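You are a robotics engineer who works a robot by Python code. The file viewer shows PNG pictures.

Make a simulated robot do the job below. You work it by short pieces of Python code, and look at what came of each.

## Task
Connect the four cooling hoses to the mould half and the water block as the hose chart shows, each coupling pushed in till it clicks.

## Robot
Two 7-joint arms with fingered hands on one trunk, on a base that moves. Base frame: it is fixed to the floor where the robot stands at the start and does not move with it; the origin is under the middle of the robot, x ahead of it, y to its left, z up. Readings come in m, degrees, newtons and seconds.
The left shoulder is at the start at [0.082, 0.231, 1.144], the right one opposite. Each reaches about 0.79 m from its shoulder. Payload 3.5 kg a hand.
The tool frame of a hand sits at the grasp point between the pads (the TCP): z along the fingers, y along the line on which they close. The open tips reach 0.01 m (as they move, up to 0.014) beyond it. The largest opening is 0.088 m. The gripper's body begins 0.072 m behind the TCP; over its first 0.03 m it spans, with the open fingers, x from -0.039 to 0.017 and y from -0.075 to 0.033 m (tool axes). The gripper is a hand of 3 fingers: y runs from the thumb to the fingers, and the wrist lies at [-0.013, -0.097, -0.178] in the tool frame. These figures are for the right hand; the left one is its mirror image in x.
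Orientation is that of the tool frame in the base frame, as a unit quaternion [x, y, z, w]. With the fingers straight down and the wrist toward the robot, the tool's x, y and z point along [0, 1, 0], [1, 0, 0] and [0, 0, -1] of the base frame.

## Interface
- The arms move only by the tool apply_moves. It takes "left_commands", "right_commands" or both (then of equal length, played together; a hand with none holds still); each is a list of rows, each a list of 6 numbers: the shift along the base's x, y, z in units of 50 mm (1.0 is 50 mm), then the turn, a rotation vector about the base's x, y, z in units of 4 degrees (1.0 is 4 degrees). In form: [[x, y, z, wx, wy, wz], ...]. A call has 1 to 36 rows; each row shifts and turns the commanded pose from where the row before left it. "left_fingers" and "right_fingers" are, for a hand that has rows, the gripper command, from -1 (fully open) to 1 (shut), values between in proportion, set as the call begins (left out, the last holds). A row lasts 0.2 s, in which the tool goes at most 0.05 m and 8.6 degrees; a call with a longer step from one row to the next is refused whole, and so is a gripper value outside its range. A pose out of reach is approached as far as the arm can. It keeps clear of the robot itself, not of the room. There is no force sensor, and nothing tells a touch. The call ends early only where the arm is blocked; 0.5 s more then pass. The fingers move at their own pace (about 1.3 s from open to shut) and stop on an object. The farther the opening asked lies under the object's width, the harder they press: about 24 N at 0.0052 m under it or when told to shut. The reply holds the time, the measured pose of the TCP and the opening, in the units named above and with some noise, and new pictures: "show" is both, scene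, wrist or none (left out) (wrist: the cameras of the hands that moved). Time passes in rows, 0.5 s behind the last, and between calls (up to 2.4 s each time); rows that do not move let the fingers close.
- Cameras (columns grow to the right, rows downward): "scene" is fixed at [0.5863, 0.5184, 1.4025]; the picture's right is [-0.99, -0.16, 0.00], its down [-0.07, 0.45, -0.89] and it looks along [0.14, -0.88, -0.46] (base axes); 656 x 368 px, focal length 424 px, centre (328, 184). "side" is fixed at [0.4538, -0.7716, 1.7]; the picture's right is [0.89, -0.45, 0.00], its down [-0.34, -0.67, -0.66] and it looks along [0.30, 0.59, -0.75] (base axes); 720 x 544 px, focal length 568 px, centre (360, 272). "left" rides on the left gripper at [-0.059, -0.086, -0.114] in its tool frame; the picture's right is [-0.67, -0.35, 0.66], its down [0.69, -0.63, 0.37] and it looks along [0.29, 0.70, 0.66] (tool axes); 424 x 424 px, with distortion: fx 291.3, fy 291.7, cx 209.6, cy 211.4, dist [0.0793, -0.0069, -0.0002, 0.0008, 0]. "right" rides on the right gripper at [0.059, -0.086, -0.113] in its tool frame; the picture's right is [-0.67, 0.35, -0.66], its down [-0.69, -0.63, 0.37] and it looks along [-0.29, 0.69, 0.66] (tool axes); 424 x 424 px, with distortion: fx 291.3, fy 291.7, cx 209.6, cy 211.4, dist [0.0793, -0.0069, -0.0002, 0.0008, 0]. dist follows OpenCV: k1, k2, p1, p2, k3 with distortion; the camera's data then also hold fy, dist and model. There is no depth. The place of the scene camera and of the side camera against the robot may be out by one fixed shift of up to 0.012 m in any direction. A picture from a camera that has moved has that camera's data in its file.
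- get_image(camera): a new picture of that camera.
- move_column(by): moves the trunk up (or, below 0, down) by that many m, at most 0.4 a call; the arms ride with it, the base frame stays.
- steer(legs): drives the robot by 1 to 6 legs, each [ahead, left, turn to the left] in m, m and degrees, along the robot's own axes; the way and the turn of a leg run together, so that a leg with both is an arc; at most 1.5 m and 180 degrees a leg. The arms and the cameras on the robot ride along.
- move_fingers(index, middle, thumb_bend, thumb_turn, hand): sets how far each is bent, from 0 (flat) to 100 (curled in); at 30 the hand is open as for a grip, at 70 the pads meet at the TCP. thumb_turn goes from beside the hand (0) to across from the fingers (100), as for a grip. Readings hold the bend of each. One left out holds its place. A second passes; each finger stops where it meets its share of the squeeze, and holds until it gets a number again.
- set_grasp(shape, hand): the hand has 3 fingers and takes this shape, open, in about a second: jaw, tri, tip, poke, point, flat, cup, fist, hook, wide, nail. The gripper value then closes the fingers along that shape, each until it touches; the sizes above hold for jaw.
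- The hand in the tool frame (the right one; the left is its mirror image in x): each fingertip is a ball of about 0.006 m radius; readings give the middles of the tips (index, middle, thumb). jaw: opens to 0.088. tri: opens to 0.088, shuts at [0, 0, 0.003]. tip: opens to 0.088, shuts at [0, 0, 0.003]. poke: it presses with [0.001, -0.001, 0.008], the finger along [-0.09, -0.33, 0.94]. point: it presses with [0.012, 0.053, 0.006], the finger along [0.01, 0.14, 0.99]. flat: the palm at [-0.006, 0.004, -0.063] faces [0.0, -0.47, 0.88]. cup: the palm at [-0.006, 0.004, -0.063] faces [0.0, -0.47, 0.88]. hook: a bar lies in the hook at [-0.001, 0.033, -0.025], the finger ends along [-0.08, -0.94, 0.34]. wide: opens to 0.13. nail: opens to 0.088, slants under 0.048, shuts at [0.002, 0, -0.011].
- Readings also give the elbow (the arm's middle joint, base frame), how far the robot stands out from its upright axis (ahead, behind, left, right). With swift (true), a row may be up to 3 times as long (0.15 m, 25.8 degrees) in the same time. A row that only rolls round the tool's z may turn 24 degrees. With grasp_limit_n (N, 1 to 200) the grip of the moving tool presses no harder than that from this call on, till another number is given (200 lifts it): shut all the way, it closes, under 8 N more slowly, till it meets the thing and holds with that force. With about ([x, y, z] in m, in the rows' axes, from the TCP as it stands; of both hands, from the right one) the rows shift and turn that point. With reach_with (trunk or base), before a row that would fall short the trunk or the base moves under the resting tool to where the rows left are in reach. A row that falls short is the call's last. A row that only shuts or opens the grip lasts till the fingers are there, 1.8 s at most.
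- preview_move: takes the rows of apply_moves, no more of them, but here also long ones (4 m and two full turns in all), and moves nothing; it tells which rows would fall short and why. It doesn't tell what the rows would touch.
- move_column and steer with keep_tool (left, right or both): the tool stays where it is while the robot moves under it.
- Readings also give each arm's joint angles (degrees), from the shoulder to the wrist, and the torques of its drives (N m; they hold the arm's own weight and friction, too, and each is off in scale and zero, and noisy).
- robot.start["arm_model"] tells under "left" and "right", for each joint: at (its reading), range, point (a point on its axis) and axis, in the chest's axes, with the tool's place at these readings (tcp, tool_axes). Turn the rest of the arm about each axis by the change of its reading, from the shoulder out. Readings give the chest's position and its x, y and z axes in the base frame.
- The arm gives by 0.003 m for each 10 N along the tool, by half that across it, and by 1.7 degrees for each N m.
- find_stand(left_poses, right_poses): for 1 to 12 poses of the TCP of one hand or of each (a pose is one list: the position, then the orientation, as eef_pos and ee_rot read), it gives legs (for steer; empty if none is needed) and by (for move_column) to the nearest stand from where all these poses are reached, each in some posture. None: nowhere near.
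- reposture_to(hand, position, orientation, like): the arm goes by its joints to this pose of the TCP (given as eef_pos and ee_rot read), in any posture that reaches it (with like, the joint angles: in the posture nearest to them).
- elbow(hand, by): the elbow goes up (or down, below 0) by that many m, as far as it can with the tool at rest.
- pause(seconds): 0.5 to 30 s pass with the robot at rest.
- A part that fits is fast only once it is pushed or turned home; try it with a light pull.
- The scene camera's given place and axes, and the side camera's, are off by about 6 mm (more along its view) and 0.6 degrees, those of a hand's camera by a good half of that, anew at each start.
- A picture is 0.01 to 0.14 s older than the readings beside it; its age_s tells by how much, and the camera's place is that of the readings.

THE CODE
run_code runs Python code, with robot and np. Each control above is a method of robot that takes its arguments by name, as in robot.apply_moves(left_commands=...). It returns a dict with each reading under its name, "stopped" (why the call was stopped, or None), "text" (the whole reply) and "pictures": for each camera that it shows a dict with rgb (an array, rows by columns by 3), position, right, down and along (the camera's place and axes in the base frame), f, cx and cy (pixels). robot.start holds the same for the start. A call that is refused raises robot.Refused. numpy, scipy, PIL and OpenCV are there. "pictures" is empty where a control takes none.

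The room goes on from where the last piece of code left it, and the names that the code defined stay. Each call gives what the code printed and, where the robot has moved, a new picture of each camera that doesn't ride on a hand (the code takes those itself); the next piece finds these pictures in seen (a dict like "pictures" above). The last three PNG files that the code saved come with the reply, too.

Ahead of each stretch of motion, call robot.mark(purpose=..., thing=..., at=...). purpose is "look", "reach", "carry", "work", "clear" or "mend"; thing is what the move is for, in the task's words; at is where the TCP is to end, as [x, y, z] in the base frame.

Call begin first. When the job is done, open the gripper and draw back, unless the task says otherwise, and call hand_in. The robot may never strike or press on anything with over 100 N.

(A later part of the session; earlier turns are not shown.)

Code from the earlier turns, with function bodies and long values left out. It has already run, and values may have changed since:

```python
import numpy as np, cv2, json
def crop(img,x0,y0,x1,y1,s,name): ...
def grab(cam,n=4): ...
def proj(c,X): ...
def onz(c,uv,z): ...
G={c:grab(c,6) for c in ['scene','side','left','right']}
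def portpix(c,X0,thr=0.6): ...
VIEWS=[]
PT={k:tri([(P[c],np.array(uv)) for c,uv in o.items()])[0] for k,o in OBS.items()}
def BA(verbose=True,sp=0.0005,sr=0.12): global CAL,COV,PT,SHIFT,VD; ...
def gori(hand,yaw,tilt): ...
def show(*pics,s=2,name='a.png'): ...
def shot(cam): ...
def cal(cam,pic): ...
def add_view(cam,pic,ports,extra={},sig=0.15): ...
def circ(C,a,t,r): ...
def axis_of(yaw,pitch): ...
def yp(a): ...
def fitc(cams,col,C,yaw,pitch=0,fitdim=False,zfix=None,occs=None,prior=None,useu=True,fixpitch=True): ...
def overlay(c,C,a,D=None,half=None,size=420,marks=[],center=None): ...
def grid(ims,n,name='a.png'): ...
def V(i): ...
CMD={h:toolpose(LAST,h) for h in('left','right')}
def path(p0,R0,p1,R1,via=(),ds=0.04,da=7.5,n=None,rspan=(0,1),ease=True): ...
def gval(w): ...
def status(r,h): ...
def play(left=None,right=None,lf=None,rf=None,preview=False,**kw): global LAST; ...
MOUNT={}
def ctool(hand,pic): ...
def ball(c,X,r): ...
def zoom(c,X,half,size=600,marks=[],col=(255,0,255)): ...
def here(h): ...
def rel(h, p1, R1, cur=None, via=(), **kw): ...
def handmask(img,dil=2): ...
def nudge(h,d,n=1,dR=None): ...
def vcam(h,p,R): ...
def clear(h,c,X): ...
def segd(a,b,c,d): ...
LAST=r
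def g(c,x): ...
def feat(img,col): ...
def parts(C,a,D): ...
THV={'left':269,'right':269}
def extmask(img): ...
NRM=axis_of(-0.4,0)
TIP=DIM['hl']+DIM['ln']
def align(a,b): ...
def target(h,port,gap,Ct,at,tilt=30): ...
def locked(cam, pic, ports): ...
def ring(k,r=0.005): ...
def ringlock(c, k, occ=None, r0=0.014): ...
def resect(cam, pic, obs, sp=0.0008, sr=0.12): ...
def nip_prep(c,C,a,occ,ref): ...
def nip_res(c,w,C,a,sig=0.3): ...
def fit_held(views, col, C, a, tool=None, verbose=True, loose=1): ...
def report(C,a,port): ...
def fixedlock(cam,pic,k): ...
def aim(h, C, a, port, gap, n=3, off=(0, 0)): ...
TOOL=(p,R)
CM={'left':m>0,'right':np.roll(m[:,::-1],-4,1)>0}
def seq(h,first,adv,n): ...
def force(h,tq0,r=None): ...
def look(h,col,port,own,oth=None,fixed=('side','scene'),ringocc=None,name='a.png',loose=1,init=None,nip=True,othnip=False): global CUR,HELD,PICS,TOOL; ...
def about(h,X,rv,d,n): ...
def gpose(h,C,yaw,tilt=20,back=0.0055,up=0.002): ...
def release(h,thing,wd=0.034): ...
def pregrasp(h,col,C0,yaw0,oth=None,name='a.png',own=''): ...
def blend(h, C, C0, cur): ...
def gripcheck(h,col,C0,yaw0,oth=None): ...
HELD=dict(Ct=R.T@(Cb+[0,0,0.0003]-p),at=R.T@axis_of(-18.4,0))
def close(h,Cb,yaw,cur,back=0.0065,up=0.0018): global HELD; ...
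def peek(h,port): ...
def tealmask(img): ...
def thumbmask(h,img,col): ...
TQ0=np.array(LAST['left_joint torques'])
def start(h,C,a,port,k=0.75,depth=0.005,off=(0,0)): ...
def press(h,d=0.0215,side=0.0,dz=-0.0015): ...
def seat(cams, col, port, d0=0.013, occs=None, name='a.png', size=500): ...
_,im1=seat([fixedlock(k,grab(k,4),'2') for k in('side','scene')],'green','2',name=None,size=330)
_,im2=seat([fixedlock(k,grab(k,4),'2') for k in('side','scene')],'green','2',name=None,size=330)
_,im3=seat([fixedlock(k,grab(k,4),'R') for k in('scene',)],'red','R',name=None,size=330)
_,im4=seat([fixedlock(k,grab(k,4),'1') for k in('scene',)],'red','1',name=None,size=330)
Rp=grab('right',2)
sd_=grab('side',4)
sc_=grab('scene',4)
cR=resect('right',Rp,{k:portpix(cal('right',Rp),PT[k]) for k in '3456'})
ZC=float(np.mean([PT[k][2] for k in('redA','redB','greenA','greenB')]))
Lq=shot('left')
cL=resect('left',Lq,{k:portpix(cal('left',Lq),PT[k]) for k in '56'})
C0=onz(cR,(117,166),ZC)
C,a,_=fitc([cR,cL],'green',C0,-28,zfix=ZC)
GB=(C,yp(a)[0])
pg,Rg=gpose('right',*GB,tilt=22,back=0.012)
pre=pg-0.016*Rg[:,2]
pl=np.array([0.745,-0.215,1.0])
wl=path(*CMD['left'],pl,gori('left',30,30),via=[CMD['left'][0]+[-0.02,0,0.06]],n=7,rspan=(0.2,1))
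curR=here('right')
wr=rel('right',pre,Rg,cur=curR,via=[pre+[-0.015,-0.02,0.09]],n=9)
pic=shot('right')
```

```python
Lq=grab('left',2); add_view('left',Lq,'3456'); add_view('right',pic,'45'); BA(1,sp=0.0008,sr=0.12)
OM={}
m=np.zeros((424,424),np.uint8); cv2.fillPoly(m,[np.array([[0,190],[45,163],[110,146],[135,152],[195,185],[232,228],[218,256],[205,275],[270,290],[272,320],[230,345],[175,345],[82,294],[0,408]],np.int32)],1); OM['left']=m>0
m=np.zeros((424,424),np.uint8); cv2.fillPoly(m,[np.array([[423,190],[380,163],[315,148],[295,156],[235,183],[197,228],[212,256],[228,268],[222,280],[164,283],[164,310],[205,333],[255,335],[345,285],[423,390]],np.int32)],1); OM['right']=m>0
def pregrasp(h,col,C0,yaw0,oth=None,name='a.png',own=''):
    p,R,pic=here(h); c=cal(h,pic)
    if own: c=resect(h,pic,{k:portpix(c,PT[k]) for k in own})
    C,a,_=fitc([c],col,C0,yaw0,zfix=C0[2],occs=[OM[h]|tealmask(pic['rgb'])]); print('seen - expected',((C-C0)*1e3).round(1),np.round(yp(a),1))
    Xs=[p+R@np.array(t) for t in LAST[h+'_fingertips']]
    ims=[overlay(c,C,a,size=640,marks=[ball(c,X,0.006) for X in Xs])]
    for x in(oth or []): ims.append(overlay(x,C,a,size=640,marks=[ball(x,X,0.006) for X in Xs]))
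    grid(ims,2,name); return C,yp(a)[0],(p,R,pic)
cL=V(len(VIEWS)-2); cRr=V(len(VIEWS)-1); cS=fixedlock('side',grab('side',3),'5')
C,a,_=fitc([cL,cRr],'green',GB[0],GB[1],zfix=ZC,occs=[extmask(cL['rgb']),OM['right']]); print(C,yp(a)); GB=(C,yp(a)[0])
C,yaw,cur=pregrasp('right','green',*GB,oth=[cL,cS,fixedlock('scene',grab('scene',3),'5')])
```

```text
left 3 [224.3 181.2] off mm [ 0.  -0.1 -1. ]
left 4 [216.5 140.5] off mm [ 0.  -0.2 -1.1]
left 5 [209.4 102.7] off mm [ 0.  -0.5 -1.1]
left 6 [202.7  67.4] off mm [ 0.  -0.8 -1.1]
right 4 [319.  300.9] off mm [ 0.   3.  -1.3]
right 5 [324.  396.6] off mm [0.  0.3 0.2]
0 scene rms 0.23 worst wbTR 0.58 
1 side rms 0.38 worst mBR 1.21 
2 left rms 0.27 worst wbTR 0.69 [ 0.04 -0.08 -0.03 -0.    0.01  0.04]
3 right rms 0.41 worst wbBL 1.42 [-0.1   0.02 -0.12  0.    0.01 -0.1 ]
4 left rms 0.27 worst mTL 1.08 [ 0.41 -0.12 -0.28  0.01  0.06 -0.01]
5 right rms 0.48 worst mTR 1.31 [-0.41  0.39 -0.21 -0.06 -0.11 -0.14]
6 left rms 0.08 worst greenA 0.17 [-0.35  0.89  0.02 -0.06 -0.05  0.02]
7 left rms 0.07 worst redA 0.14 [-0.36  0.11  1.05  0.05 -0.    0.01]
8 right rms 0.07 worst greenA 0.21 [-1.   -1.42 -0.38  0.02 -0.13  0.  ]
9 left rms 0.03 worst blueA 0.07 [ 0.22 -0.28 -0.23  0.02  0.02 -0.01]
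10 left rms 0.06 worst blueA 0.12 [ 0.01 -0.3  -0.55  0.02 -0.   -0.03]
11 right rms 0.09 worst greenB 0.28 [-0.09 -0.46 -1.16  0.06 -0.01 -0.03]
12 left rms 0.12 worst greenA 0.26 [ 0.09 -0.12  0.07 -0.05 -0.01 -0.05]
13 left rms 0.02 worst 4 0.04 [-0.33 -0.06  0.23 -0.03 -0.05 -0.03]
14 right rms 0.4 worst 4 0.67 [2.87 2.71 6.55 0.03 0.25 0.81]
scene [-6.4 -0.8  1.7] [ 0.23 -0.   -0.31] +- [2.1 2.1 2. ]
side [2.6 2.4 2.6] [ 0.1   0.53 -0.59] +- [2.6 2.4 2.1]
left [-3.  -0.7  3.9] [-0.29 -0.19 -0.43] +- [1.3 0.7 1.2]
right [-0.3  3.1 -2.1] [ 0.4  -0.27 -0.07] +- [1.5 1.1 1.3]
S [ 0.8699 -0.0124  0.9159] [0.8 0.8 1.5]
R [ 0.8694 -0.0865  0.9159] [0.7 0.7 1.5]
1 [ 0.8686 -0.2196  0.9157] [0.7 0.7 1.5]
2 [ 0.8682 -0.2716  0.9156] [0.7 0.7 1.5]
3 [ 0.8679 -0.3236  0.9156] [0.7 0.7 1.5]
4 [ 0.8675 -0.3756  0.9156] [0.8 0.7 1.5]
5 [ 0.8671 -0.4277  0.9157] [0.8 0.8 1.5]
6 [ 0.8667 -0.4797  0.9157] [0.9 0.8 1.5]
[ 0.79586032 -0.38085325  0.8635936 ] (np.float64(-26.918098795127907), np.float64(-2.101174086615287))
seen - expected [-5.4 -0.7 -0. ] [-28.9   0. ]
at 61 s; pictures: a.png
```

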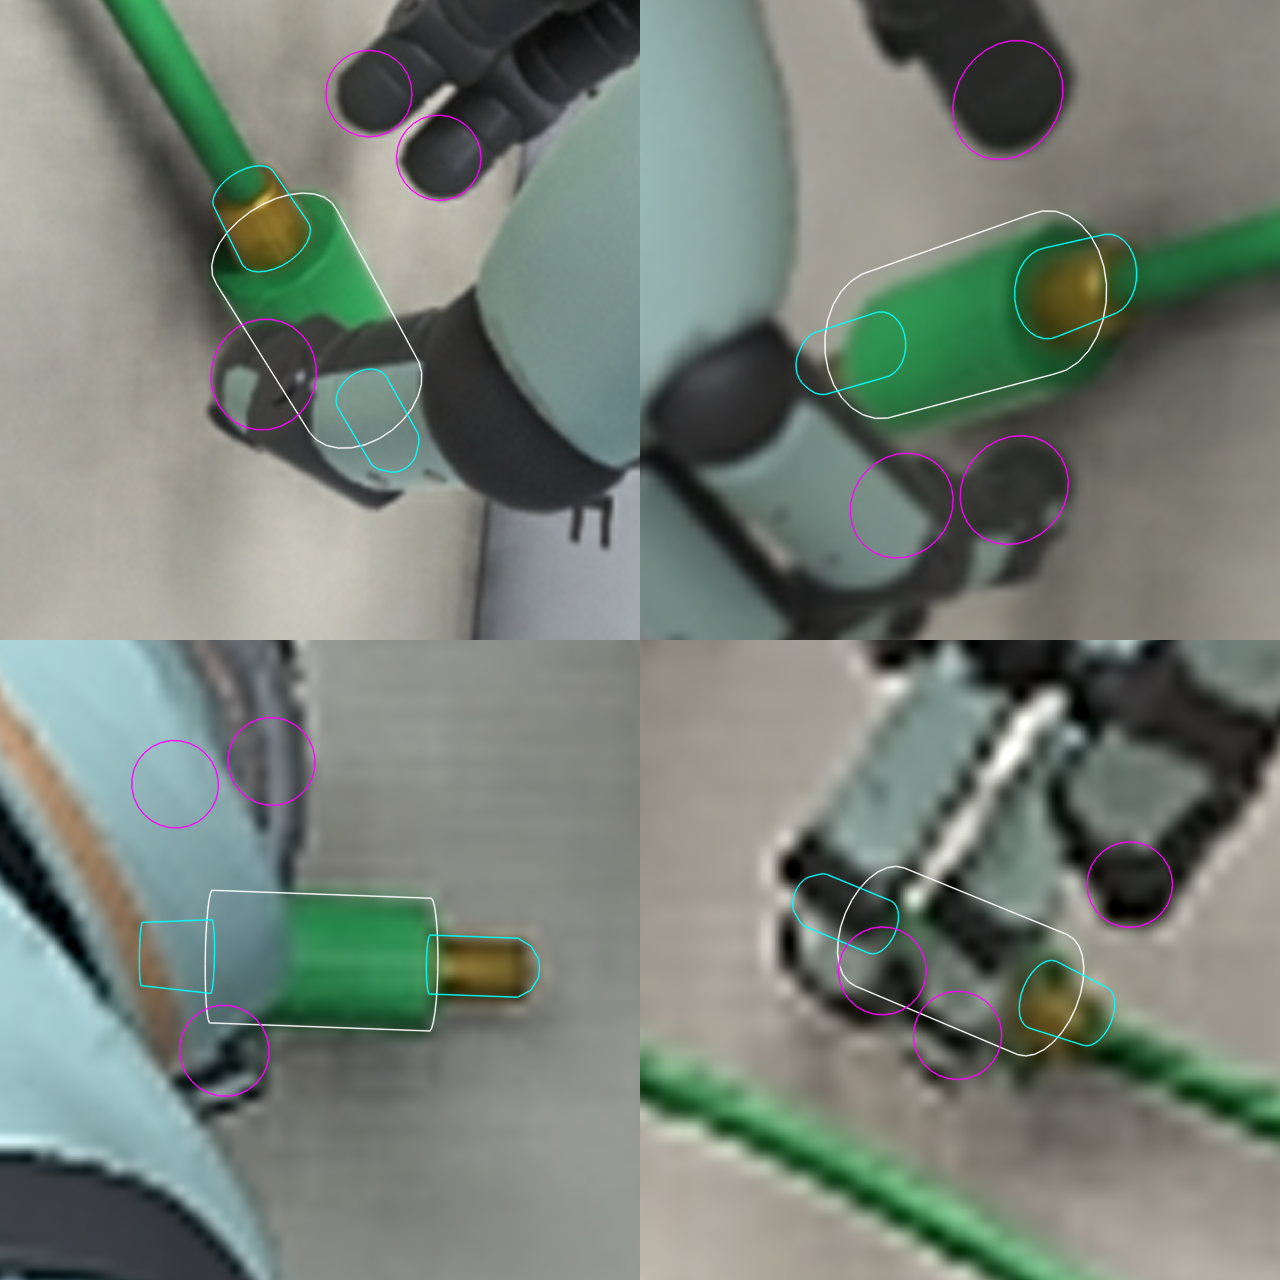

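```python
del VIEWS[14]['obs']['4']; BA(1,sp=0.0008,sr=0.12)
ZC=float(np.mean([PT[k][2] for k in('redA','redB','greenA','greenB')])); cL=V(13); cRr=V(14); cS=fixedlock('side',grab('side',3),'5')
C,a,_=fitc([cL,cRr,cS],'green',np.array([0.7911,-0.380,ZC]),-27.5,zfix=ZC,occs=[extmask(cL['rgb']),OM['right'],tealmask(cS['rgb'])]); print(C,yp(a)); GB=(C,yp(a)[0])
C,yaw,cur=pregrasp('right','green',*GB,oth=[cL])
```

```text
0 scene rms 0.23 worst wbTR 0.58 
1 side rms 0.38 worst mBL 1.19 
2 left rms 0.27 worst wbTR 0.67 [-0.01 -0.1   0.19  0.01  0.    0.04]
3 right rms 0.39 worst wbBL 1.3 [ 0.11 -0.    0.07  0.04  0.02  0.01]
4 left rms 0.26 worst mTL 1.07 [ 0.32 -0.11 -0.24  0.01  0.05 -0.01]
5 right rms 0.43 worst mTR 1.16 [-0.18  0.29 -0.19 -0.04 -0.06 -0.09]
6 left rms 0.06 worst greenA 0.17 [-0.36  0.91 -0.08 -0.07 -0.06  0.03]
7 left rms 0.08 worst redA 0.15 [-0.3   0.16  1.05  0.05  0.01  0.  ]
8 right rms 0.03 worst greenB 0.08 [-0.45 -0.44  0.44  0.03 -0.05  0.02]
9 left rms 0.04 worst blueA 0.08 [ 0.3  -0.26 -0.25  0.02  0.02 -0.02]
10 left rms 0.07 worst blueA 0.12 [ 0.09 -0.28 -0.56  0.02  0.01 -0.04]
11 right rms 0.06 worst greenB 0.18 [ 0.41  0.12 -0.41  0.01  0.07  0.01]
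12 left rms 0.15 worst greenA 0.29 [ 0.09 -0.16 -0.1  -0.05 -0.01 -0.04]
13 left rms 0.02 worst 4 0.04 [-0.39 -0.09  0.27 -0.03 -0.05 -0.02]
14 right rms 0.0 worst 5 0.0 [-0.1   0.11 -0.03 -0.01 -0.01  0.01]
scene [-6.7 -0.6  1.5] [ 0.22  0.01 -0.29] +- [2.1 2.1 2. ]
side [1.9 0.9 2.9] [ 0.02  0.58 -0.56] +- [2.6 2.4 2. ]
left [-2.8 -0.6  4.1] [-0.29 -0.19 -0.43] +- [1.4 0.7 1.2]
right [-2.1  0.9 -3.2] [ 0.18 -0.16 -0.21] +- [1.5 1.  1.2]
S [ 0.8702 -0.0125  0.9154] [0.8 0.8 1.5]
R [ 0.8696 -0.0865  0.9154] [0.7 0.7 1.5]
1 [ 0.8687 -0.2195  0.9154] [0.7 0.7 1.5]
2 [ 0.8683 -0.2715  0.9154] [0.7 0.7 1.5]
3 [ 0.868  -0.3235  0.9154] [0.7 0.7 1.5]
4 [ 0.8676 -0.3755  0.9154] [0.7 0.7 1.5]
5 [ 0.8672 -0.4275  0.9154] [0.8 0.8 1.5]
6 [ 0.8668 -0.4795  0.9154] [0.8 0.8 1.5]
[ 0.79100011 -0.37988632  0.86089835] (np.float64(-27.694409819110714), np.float64(-0.45226936750632596))
seen - expected [0.5 0.2 0. ] [-28.2   0. ]
at 61 s; pictures: a.png
```

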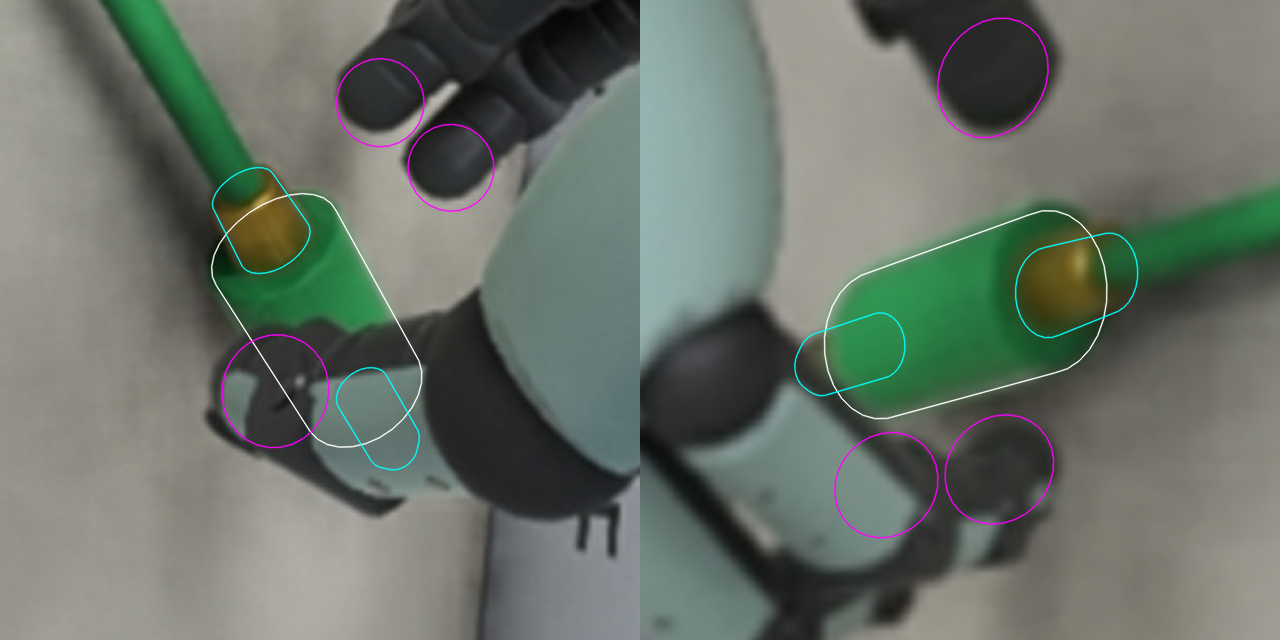

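```python
MOUNT['right']=(MOUNT['right'][0]-np.array([0.0007,0.0005,-0.0002]),MOUNT['right'][1])
C,yaw,cur=pregrasp('right','green',*GB); Cb=blend('right',C,GB[0],cur)
pg,Rg=gpose('right',Cb,-27.7,tilt=22,back=0.012)
play(right=rel('right',pg,Rg,cur=cur,n=3))
Cb,yaw,cur=gripcheck('right','green',*GB,oth=[locked('left',grab('left',2),'34')])
```

```text
seen - expected [0.5 0.2 0. ] [-28.2   0. ]
right t 61.7 pos [ 0.7797 -0.374   0.8624] err mm [-0.   0.1 -0.5] deg [-0.29 -0.03 -0.03] w 0.0308 stop None
   q [89.0, 45.6, -86.4, 91.7, 69.0, -45.2, 24.4] tq [15.25, 3.85, 5.41, 0.58, -0.16, -0.05, -0.02] elbow [0.5378, -0.6689, 1.1162] tips [[0.005, 0.0213, 0.0035], [-0.0091, 0.0216, 0.003], [-0.0004, -0.0233, 0.0032]]
left port shifts [[0.59, -0.13], [0.63, -0.12]]
seen - expected [-1.6 -0.3  0. ] [-28.9   0.1]
sleeve from TCP: ahead 13.6, along y 0.3, below 2.5
at 62 s; pictures: scene, side, a.png
```

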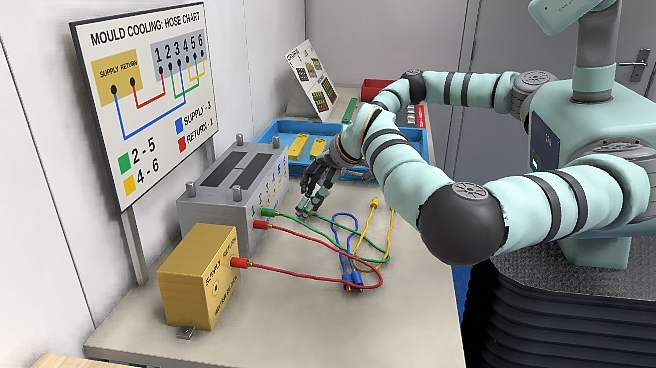

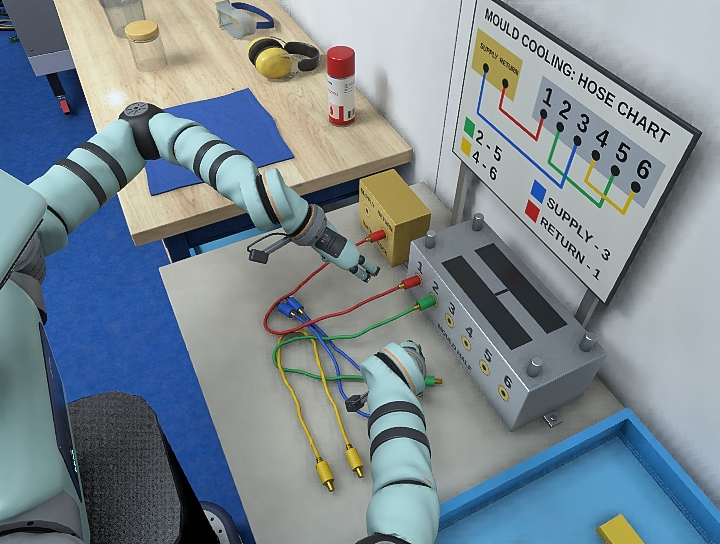

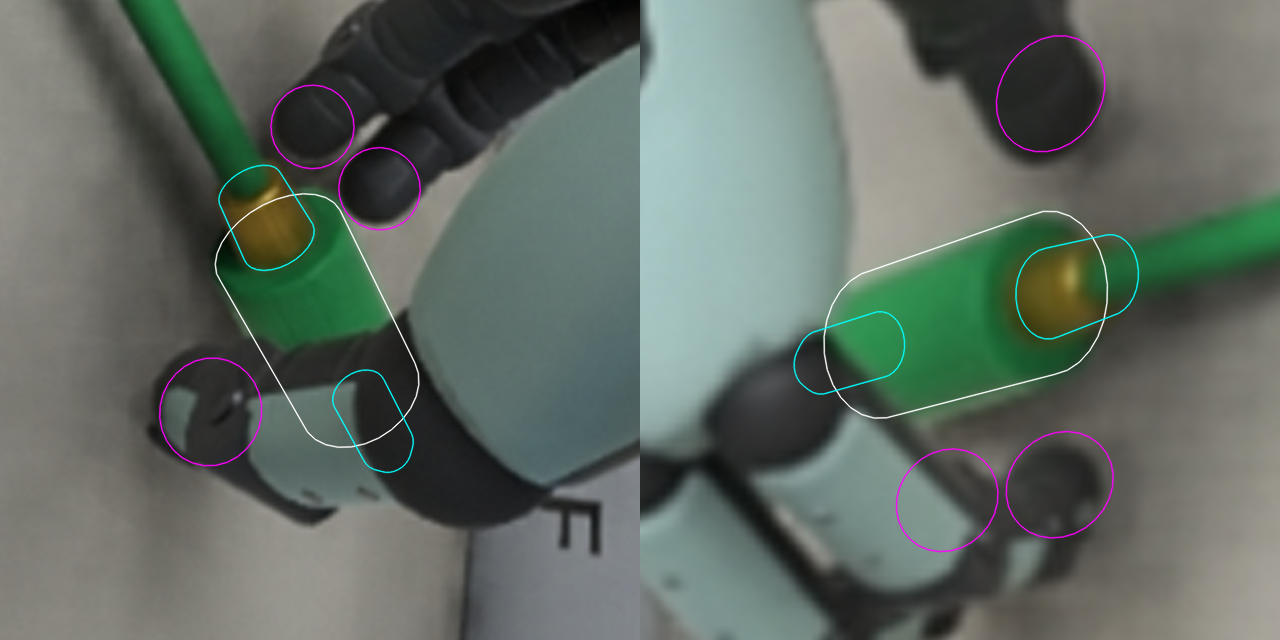

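```python
close('right',Cb,-27.7,cur,back=0.0115,up=0.0018)
p,R,pic=here('right'); c=cal('right',pic); cL=locked('left',grab('left',2),'34'); cS=fixedlock('side',grab('side',3),'5')
Ce,ae=p+R@HELD['Ct'],R@HELD['at']; Xs=[p+R@np.array(t) for t in LAST['right_fingertips']]
grid([overlay(x,Ce,ae,size=520,marks=[ball(x,X,0.006) for X in Xs]) for x in(c,cL,cS)],3); show(pic,name='b.png')
```

```text
right t 62.7 pos [ 0.7811 -0.3747  0.8631] err mm [-0.6 -0.1  0.9] deg [-0.16 -0.07 -0.11] w 0.0105 stop None
   q [89.0, 45.6, -86.4, 91.4, 69.2, -44.9, 24.0] tq [14.12, 4.09, 3.93, 0.11, -0.01, -0.11, -0.09] elbow [0.5378, -0.6689, 1.1162] tips [[0.0051, 0.0117, 0.0032], [-0.0086, 0.0114, 0.0042], [0.0006, -0.0166, 0.0033]]
{'Ct': array([-0.01007411, -0.0012    ,  0.00602419]), 'at': array([-0.92677817, -0.00297702,  0.37559735])}
left port shifts [[0.58, -0.03], [0.62, -0.06]]
at 63 s; pictures: scene, side, a.png, b.png
```

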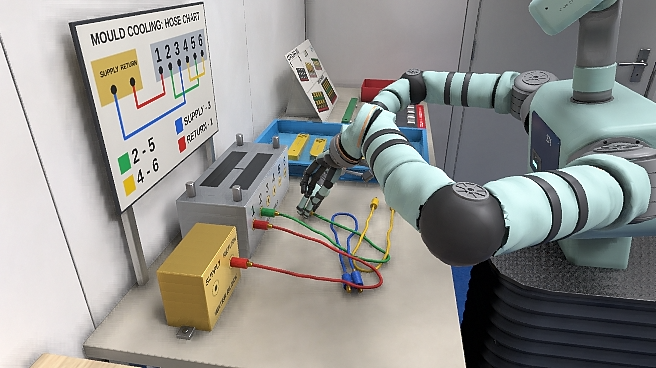

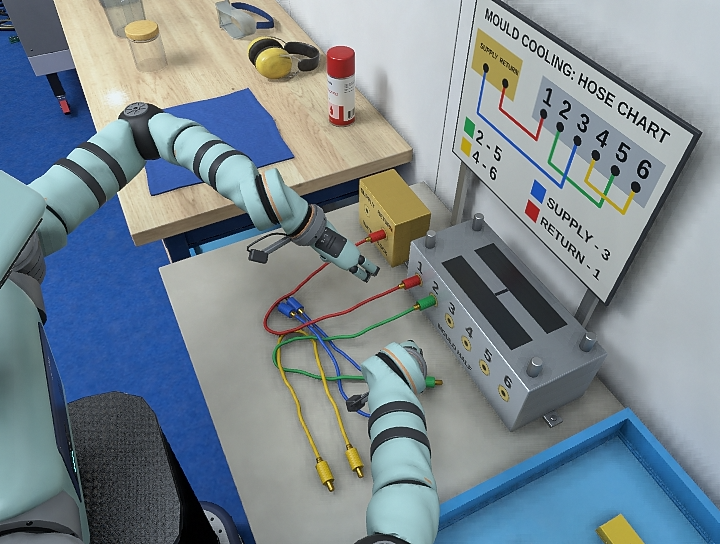

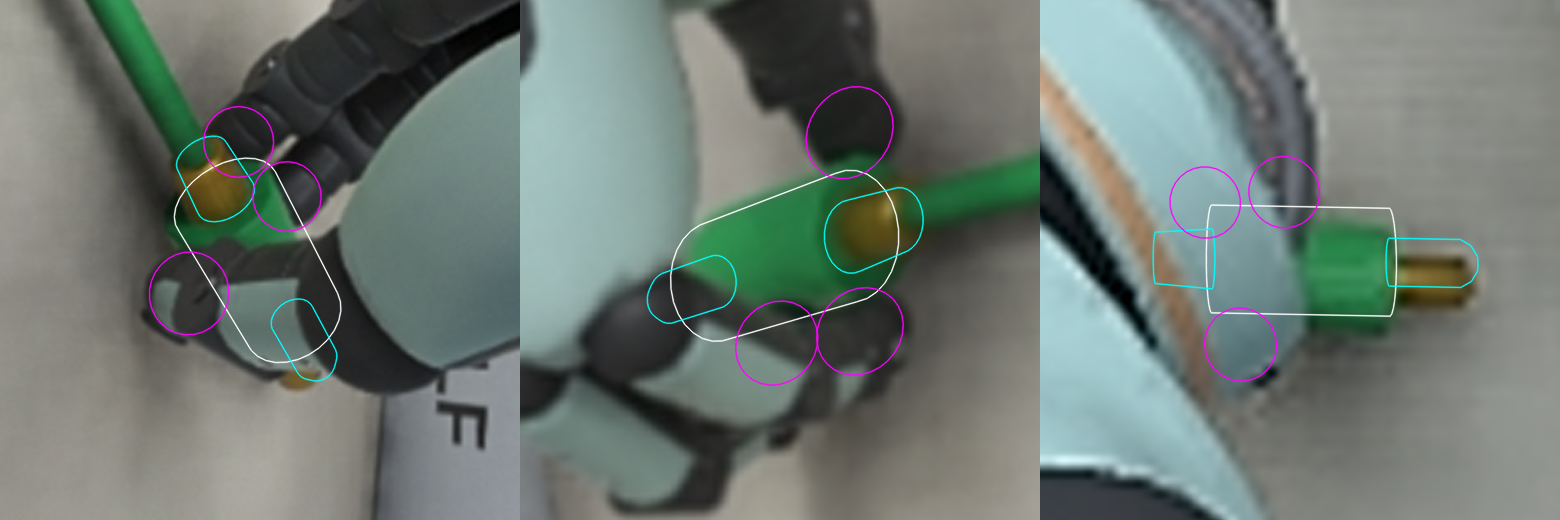

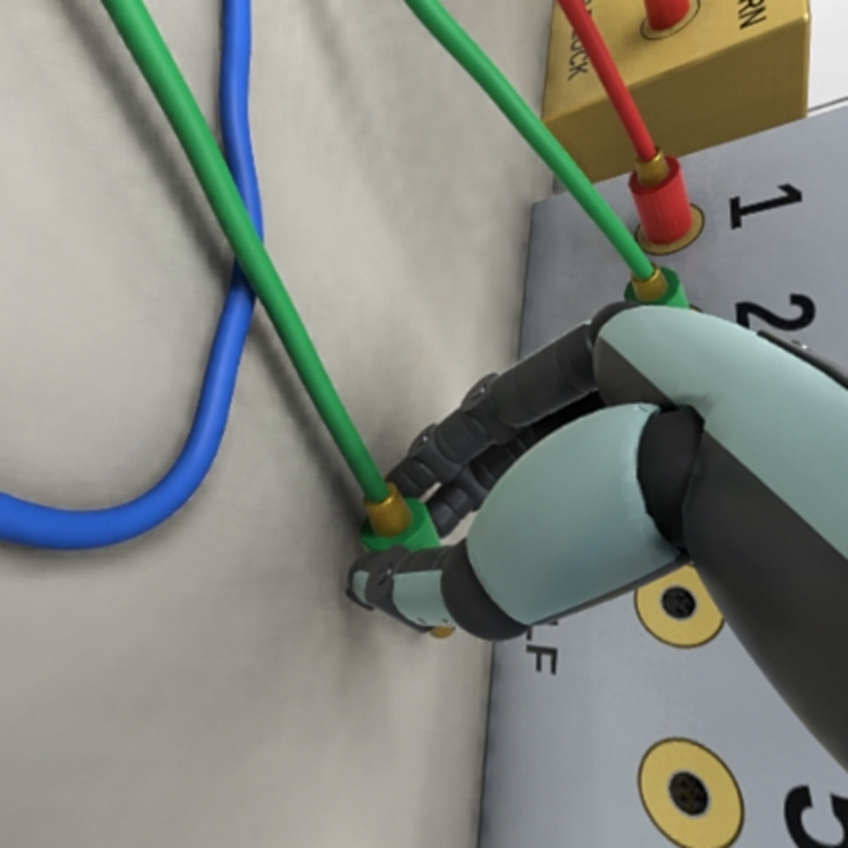

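```python
m=np.zeros((424,424),np.uint8); cv2.fillPoly(m,[np.array([(423,195),(380,162),(320,149),(296,158),(235,190),(196,235),(172,280),(172,303),(210,318),(235,318),(252,324),(346,284),(423,392)],np.int32)],1); CM['right']=m>0
THV['right']=269
HELD['Ct'][1]=-0.002
pt,Rt=target('right','5',0.009,tilt=22,**HELD)
robot.mark(purpose='carry',thing='green hose coupling to port 5',at=[float(v) for v in pt])
p,R,pic=here('right')
w=rel('right',pt,Rt,via=[p+[0.002,-0.003,0.035],pt-[0.025,0,0]],ds=0.02,rspan=(0.15,1)); print(len(w)); play(right=w)
peek('right','5')
```

```text
6
right t 64.3 pos [ 0.8174 -0.4265  0.9149] err mm [ 0.6 -0.9 -0.3] deg [0.06 0.19 0.07] w 0.0092 stop None
   q [86.1, 49.8, -73.7, 74.5, 123.7, -53.2, -50.3] tq [17.77, 5.27, 5.56, 0.37, 0.14, 0.26, 0.01] elbow [0.5267, -0.695, 1.1195] tips [[0.0063, 0.0082, 0.003], [-0.0101, 0.0122, 0.0029], [0.0006, -0.0109, 0.0023]]
at 64 s; pictures: scene, side, b.png, a.png
```

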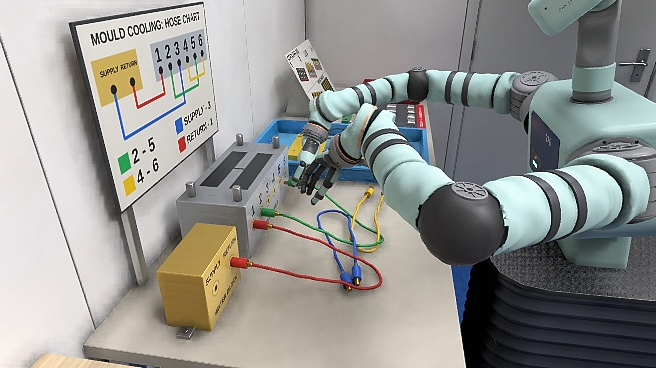

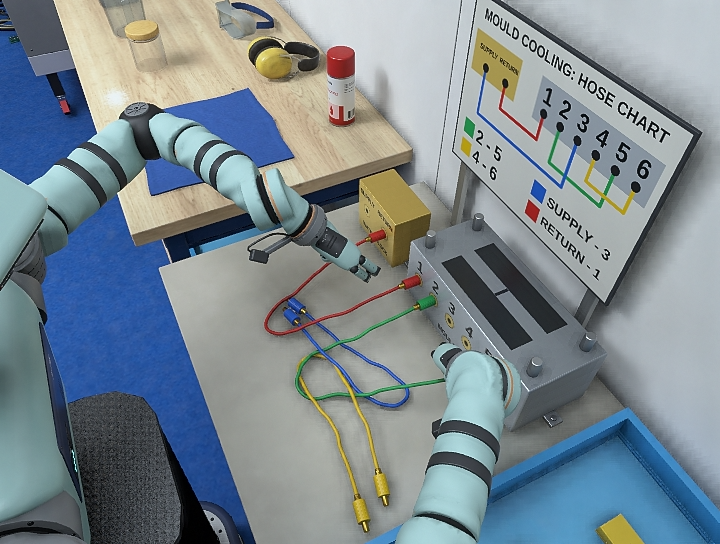

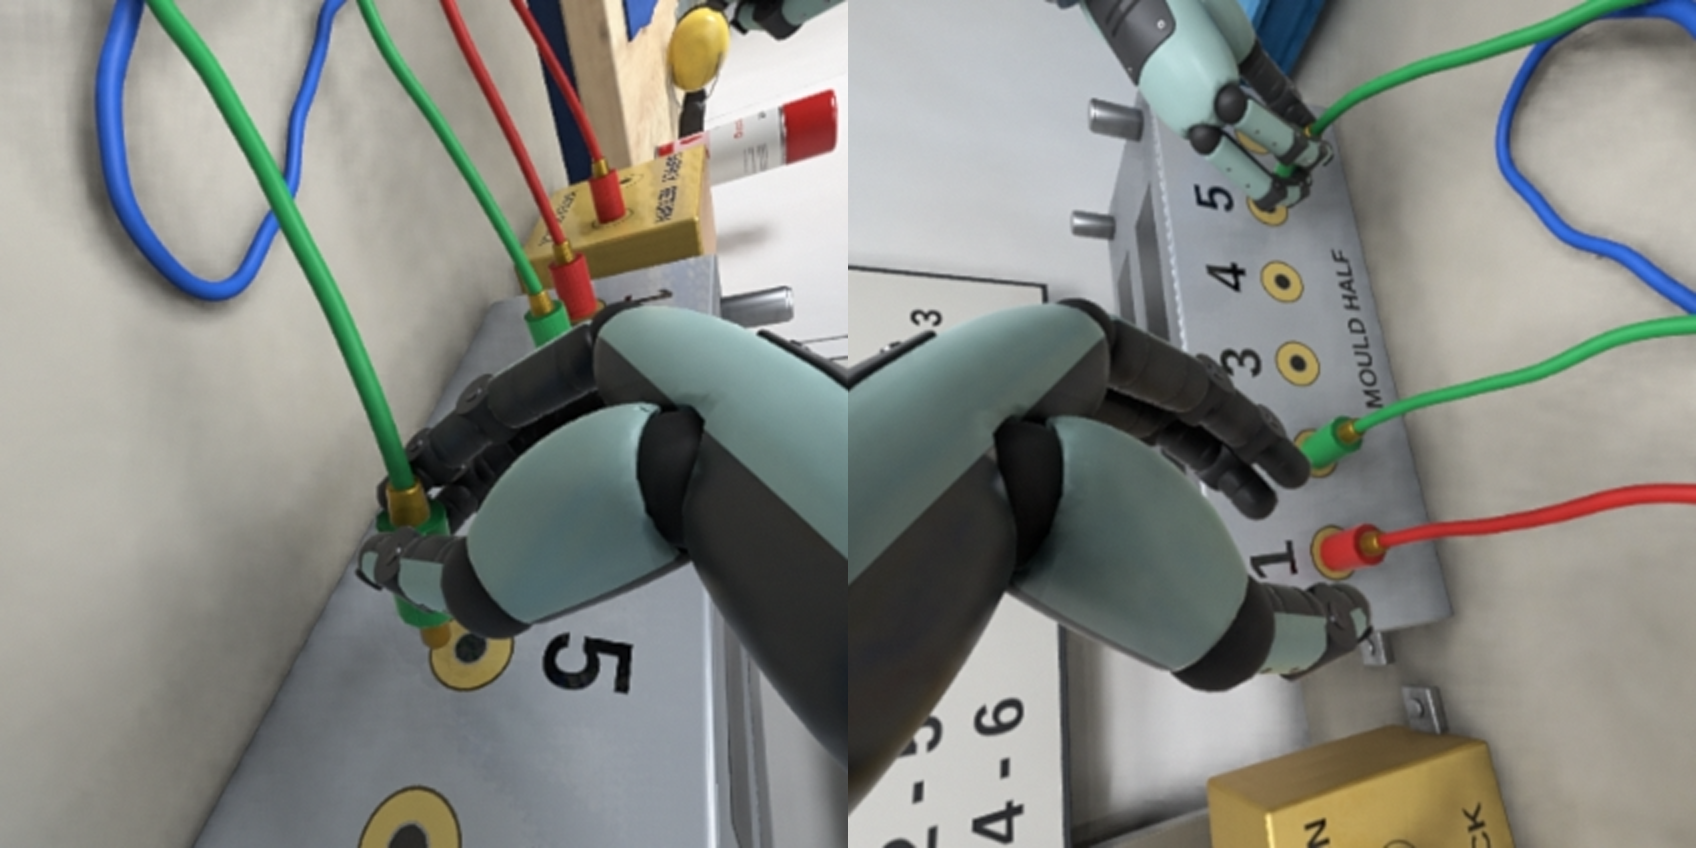

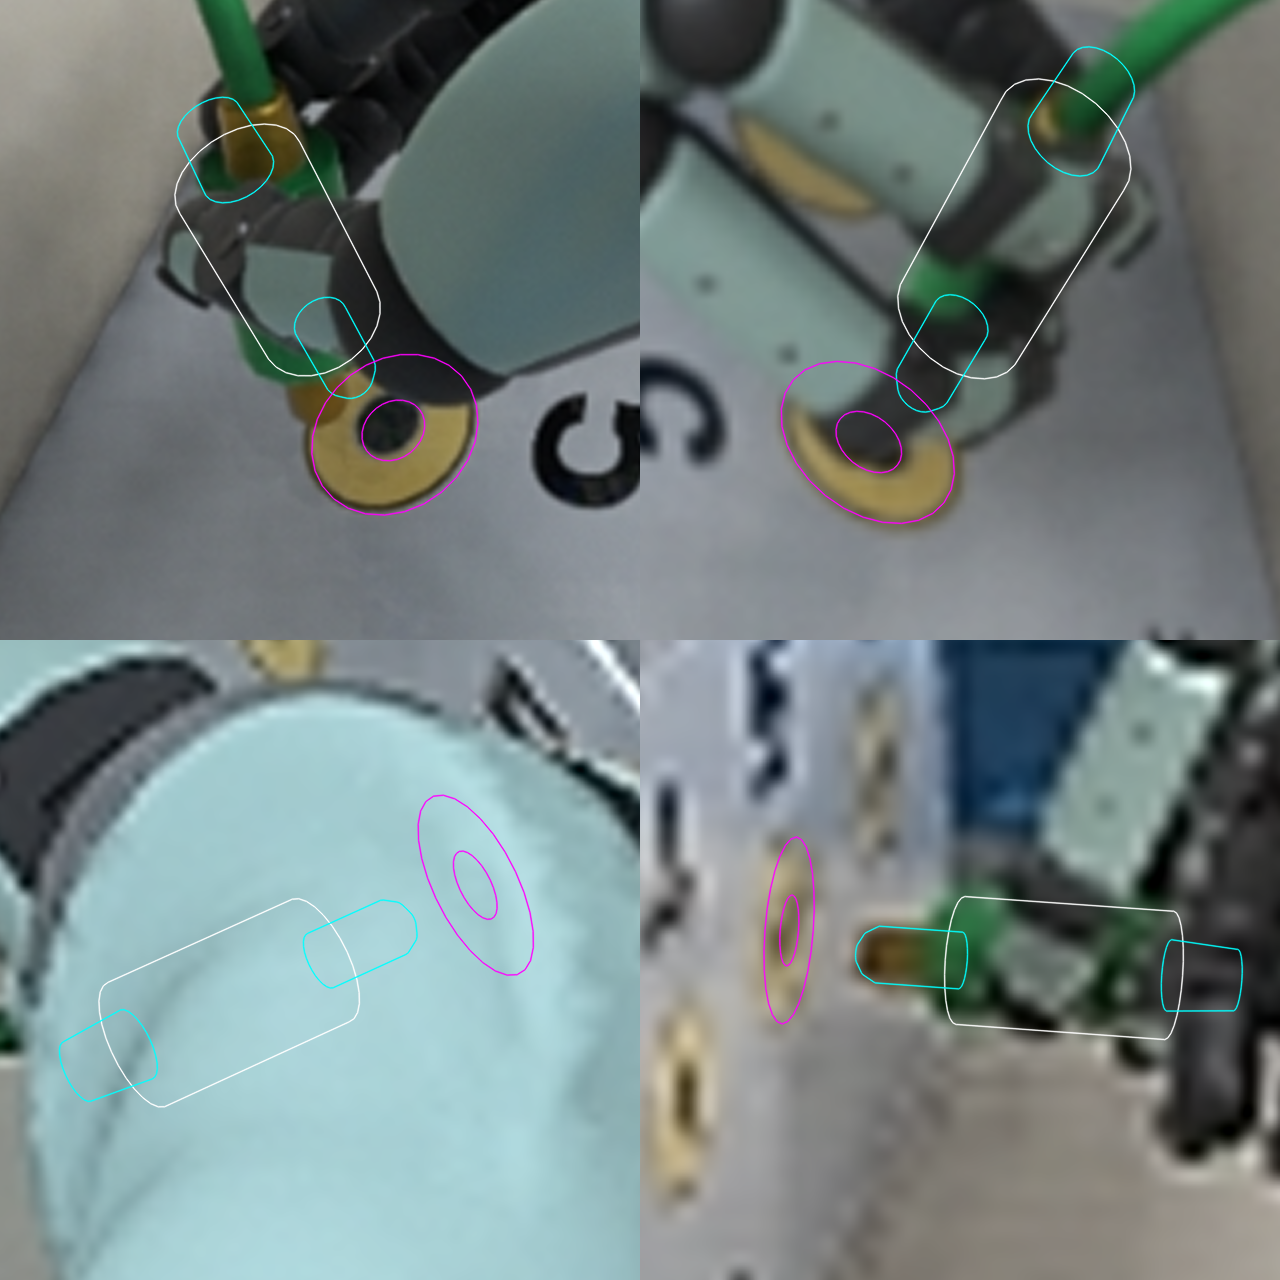

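```python
def synth_port(c,port,img):
    # flat-colour picture of the port, as a background for the nipple
    H,W=img.shape[:2]; out=np.zeros((H,W,3),np.float32); m0=proj(c,PT[port])[0]
    def disc(r):
        m=np.zeros((H*4,W*4),np.uint8); cv2.fillPoly(m,[np.round(((proj(c,circ(PT[port],NRM,0,r))+.5)*4-.5)*16).astype(np.int32)],255,cv2.LINE_8,4)
        return cv2.GaussianBlur(cv2.resize(m,(W,H),interpolation=cv2.INTER_AREA).astype(np.float32)/255,(0,0),0.6)[...,None]
    d0,d1,d2,d3,d4=[disc(r) for r in(0.0042,0.0056,0.0127,0.0136,0.018)]
    ok=~(CM['right'] if c.get('hand')=='right' else CM['left'])
    col=lambda m:np.median(img[(m[...,0]>0.9)&ok],0) if ((m[...,0]>0.9)&ok).sum()>3 else np.array([40,40,40])
    return col(d4-d3)*(1-d3)+0.6*col(d2-d1)*(d3-d2)+col(d2-d1)*(d2-d0)+col(d0)*d0
def thumbmask(h,img,col):
    m=tealmask(img); m[THV[h]:]|=CM[h][THV[h]:]; return m
def look(h,col,port,own,oth=None,fixed=('side','scene'),ringocc=None,name='a.png',loose=1,init=None,nip=True,othnip=False,ownnip=False):
    global TOOL,HELD,CUR,PICS
    p,R,pic=here(h); c=cal(h,pic); obs={k:portpix(c,PT[k]) for k in own}
    if ringocc is not None: obs[port]=ringlock(c,port,ringocc,0.01317)
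    cO=resect(h,pic,obs) if obs else c; occ=thumbmask(h,pic['rgb'],col)
    pm=np.zeros((424,424),np.uint8); cv2.fillPoly(pm,[np.round(proj(cO,ring(port,0.0150))).astype(np.int32)],1)
    pm=(pm>0)&(feat(pic['rgb'],col)[0]<0.5 if col!='yellow' else True)
    views=[dict(c=cO,occ=occ|pm,brass=True,shift=0.5 if obs else 1.5,w=0.7)]
    if ownnip: views[0].update(nip=1.0,nocc=CM[h],ref=synth_port(dict(cO,hand=h),port,pic['rgb']))
    o='right' if h=='left' else 'left'
    if oth: cR=locked(o,grab(o,3),oth); views.append(dict(c=cR,occ=extmask(cR['rgb']),shift=0.2,w=0.6,brass=othnip))
    for cam in fixed:
        cF=fixedlock(cam,grab(cam,4),port); views.append(dict(c=cF,occ=extmask(cF['rgb']),shift=0.15,nip=1 if nip else 0,ref=G[cam]['rgb']))
    C0,a0=init or (p+R@HELD['Ct'],R@HELD['at'])
    C,a,cc=fit_held(views,col,C0,a0,tool=(p,R),loose=loose); report(C,a,port); print('in tool',(R.T@(C-p)*1e3).round(1),'was',(HELD['Ct']*1e3).round(1),'axis',(R.T@a).round(3),'was',HELD['at'].round(3))
    TOOL=(p,R); HELD=dict(Ct=R.T@(C-p),at=R.T@a); CUR=(C,a); PICS=cc
    ims=[overlay(x,C,a,size=640,marks=[ring(port),ring(port,0.01317)],center=C+0.012*a,half=0.036*x['f']/np.linalg.norm(C-x['position'])) for x in cc]
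    if len(ims)==3: ims.append(zoom(cc[0],C+0.012*a,0.036*cc[0]['f']/np.linalg.norm(C-cc[0]['position']),640))
    grid(ims,2,name); return C,a
p,R,_=here('right'); ro=CM['right'].copy(); ro[:330,:226]=True
C9,a9=look('right','green','5','','34',fixed=('scene',),ringocc=ro,ownnip=True,init=(p+R@HELD['Ct']+[0,-0.001,0],axis_of(-10,-4)),loose=2)
TQ0=np.array(LAST['right_joint torques'])
```

```text
ring 5 34 [ 0.8  -0.96 13.17]
right resect [ 0.48  0.55 -0.24] [-0.04  0.03 -0.01] res px [0.02 0.02]
left port shifts [[0.84, -0.09], [0.83, -0.04]]
shifts px [ 0.02  0.3   0.   -0.03 -0.01  0.09] sd [0.37 0.36 0.33 0.3  0.2 ]
nipple tip from port 5: ahead -8.7 left -4.7 up -6.2 mm; yaw -6.9 pitch -10.9
in tool [-12.5  -3.6   5.3] was [-10.1  -2.    6. ] axis [-0.836 -0.124  0.534] was [-0.927 -0.003  0.376]
at 64 s; pictures: a.png
```

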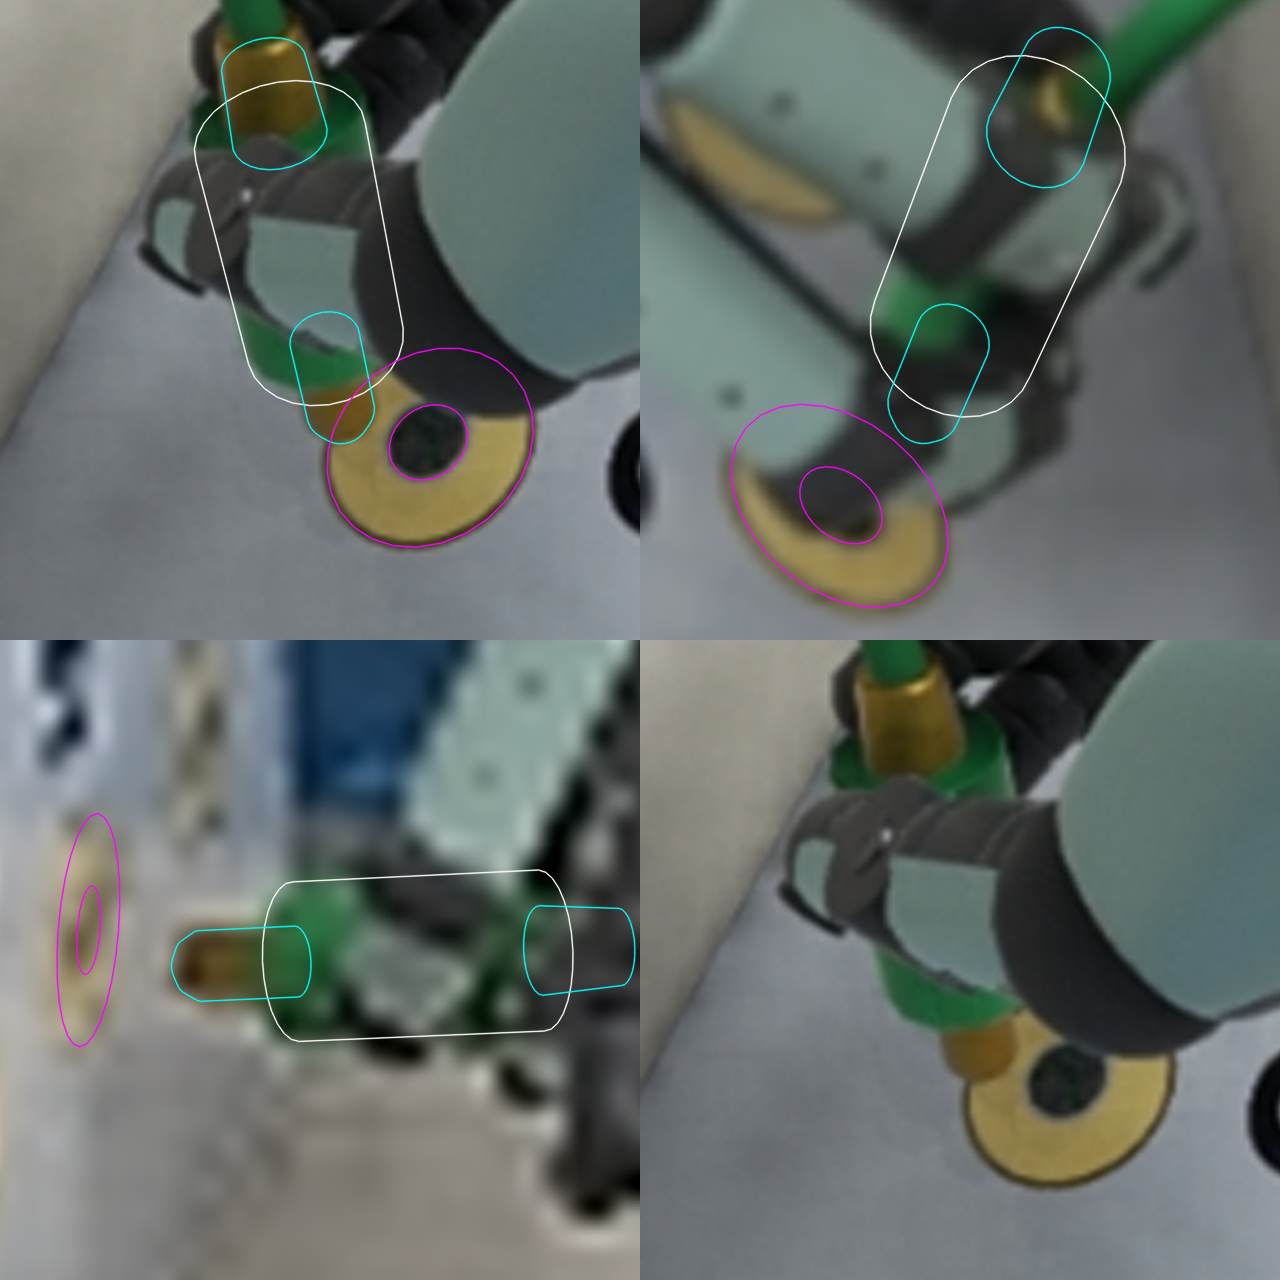

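```python
aa=a9*0.9+NRM*0.1; aa/=np.linalg.norm(aa)
play(right=aim('right',C9+TIP*(a9-aa),aa,'5',0.004,n=3))
ro=CM['right'].copy(); ro[:328,:232]=True
C9,a9=look('right','green','5','','34',fixed=('scene',),ringocc=ro,ownnip=True)
TQ0=np.array(LAST['right_joint torques'])
```

```text
right t 65.4 pos [ 0.8213 -0.4249  0.9139] err mm [ 0.7  0.7 -0. ] deg [ 0.1   0.12 -0.02] w 0.0093 stop None
   q [82.9, 51.9, -71.8, 79.3, 118.4, -46.0, -60.8] tq [16.27, 4.89, 6.0, 0.53, 0.14, 0.28, -0.08] elbow [0.5213, -0.7054, 1.1093] tips [[0.0063, 0.0082, 0.003], [-0.0101, 0.0122, 0.0029], [0.0006, -0.0109, 0.0023]]
ring 5 36 [ 0.24  0.02 13.16]
right resect [-0.08  0.14 -0.05] [-0.01 -0.01  0.  ] res px [-0.  0.]
left port shifts [[0.89, -0.14], [0.88, -0.08]]
shifts px [0.36 1.39 0.04 0.02 0.5  0.17] sd [0.87 0.53 0.33 0.42 0.27]
nipple tip from port 5: ahead -3.1 left 1.3 up -1.7 mm; yaw 3.2 pitch -4.7
in tool [-12.6  -4.7   5.3] was [-12.5  -3.6   5.3] axis [-0.804 -0.052  0.592] was [-0.836 -0.124  0.534]
at 66 s; pictures: scene, side, a.png
```

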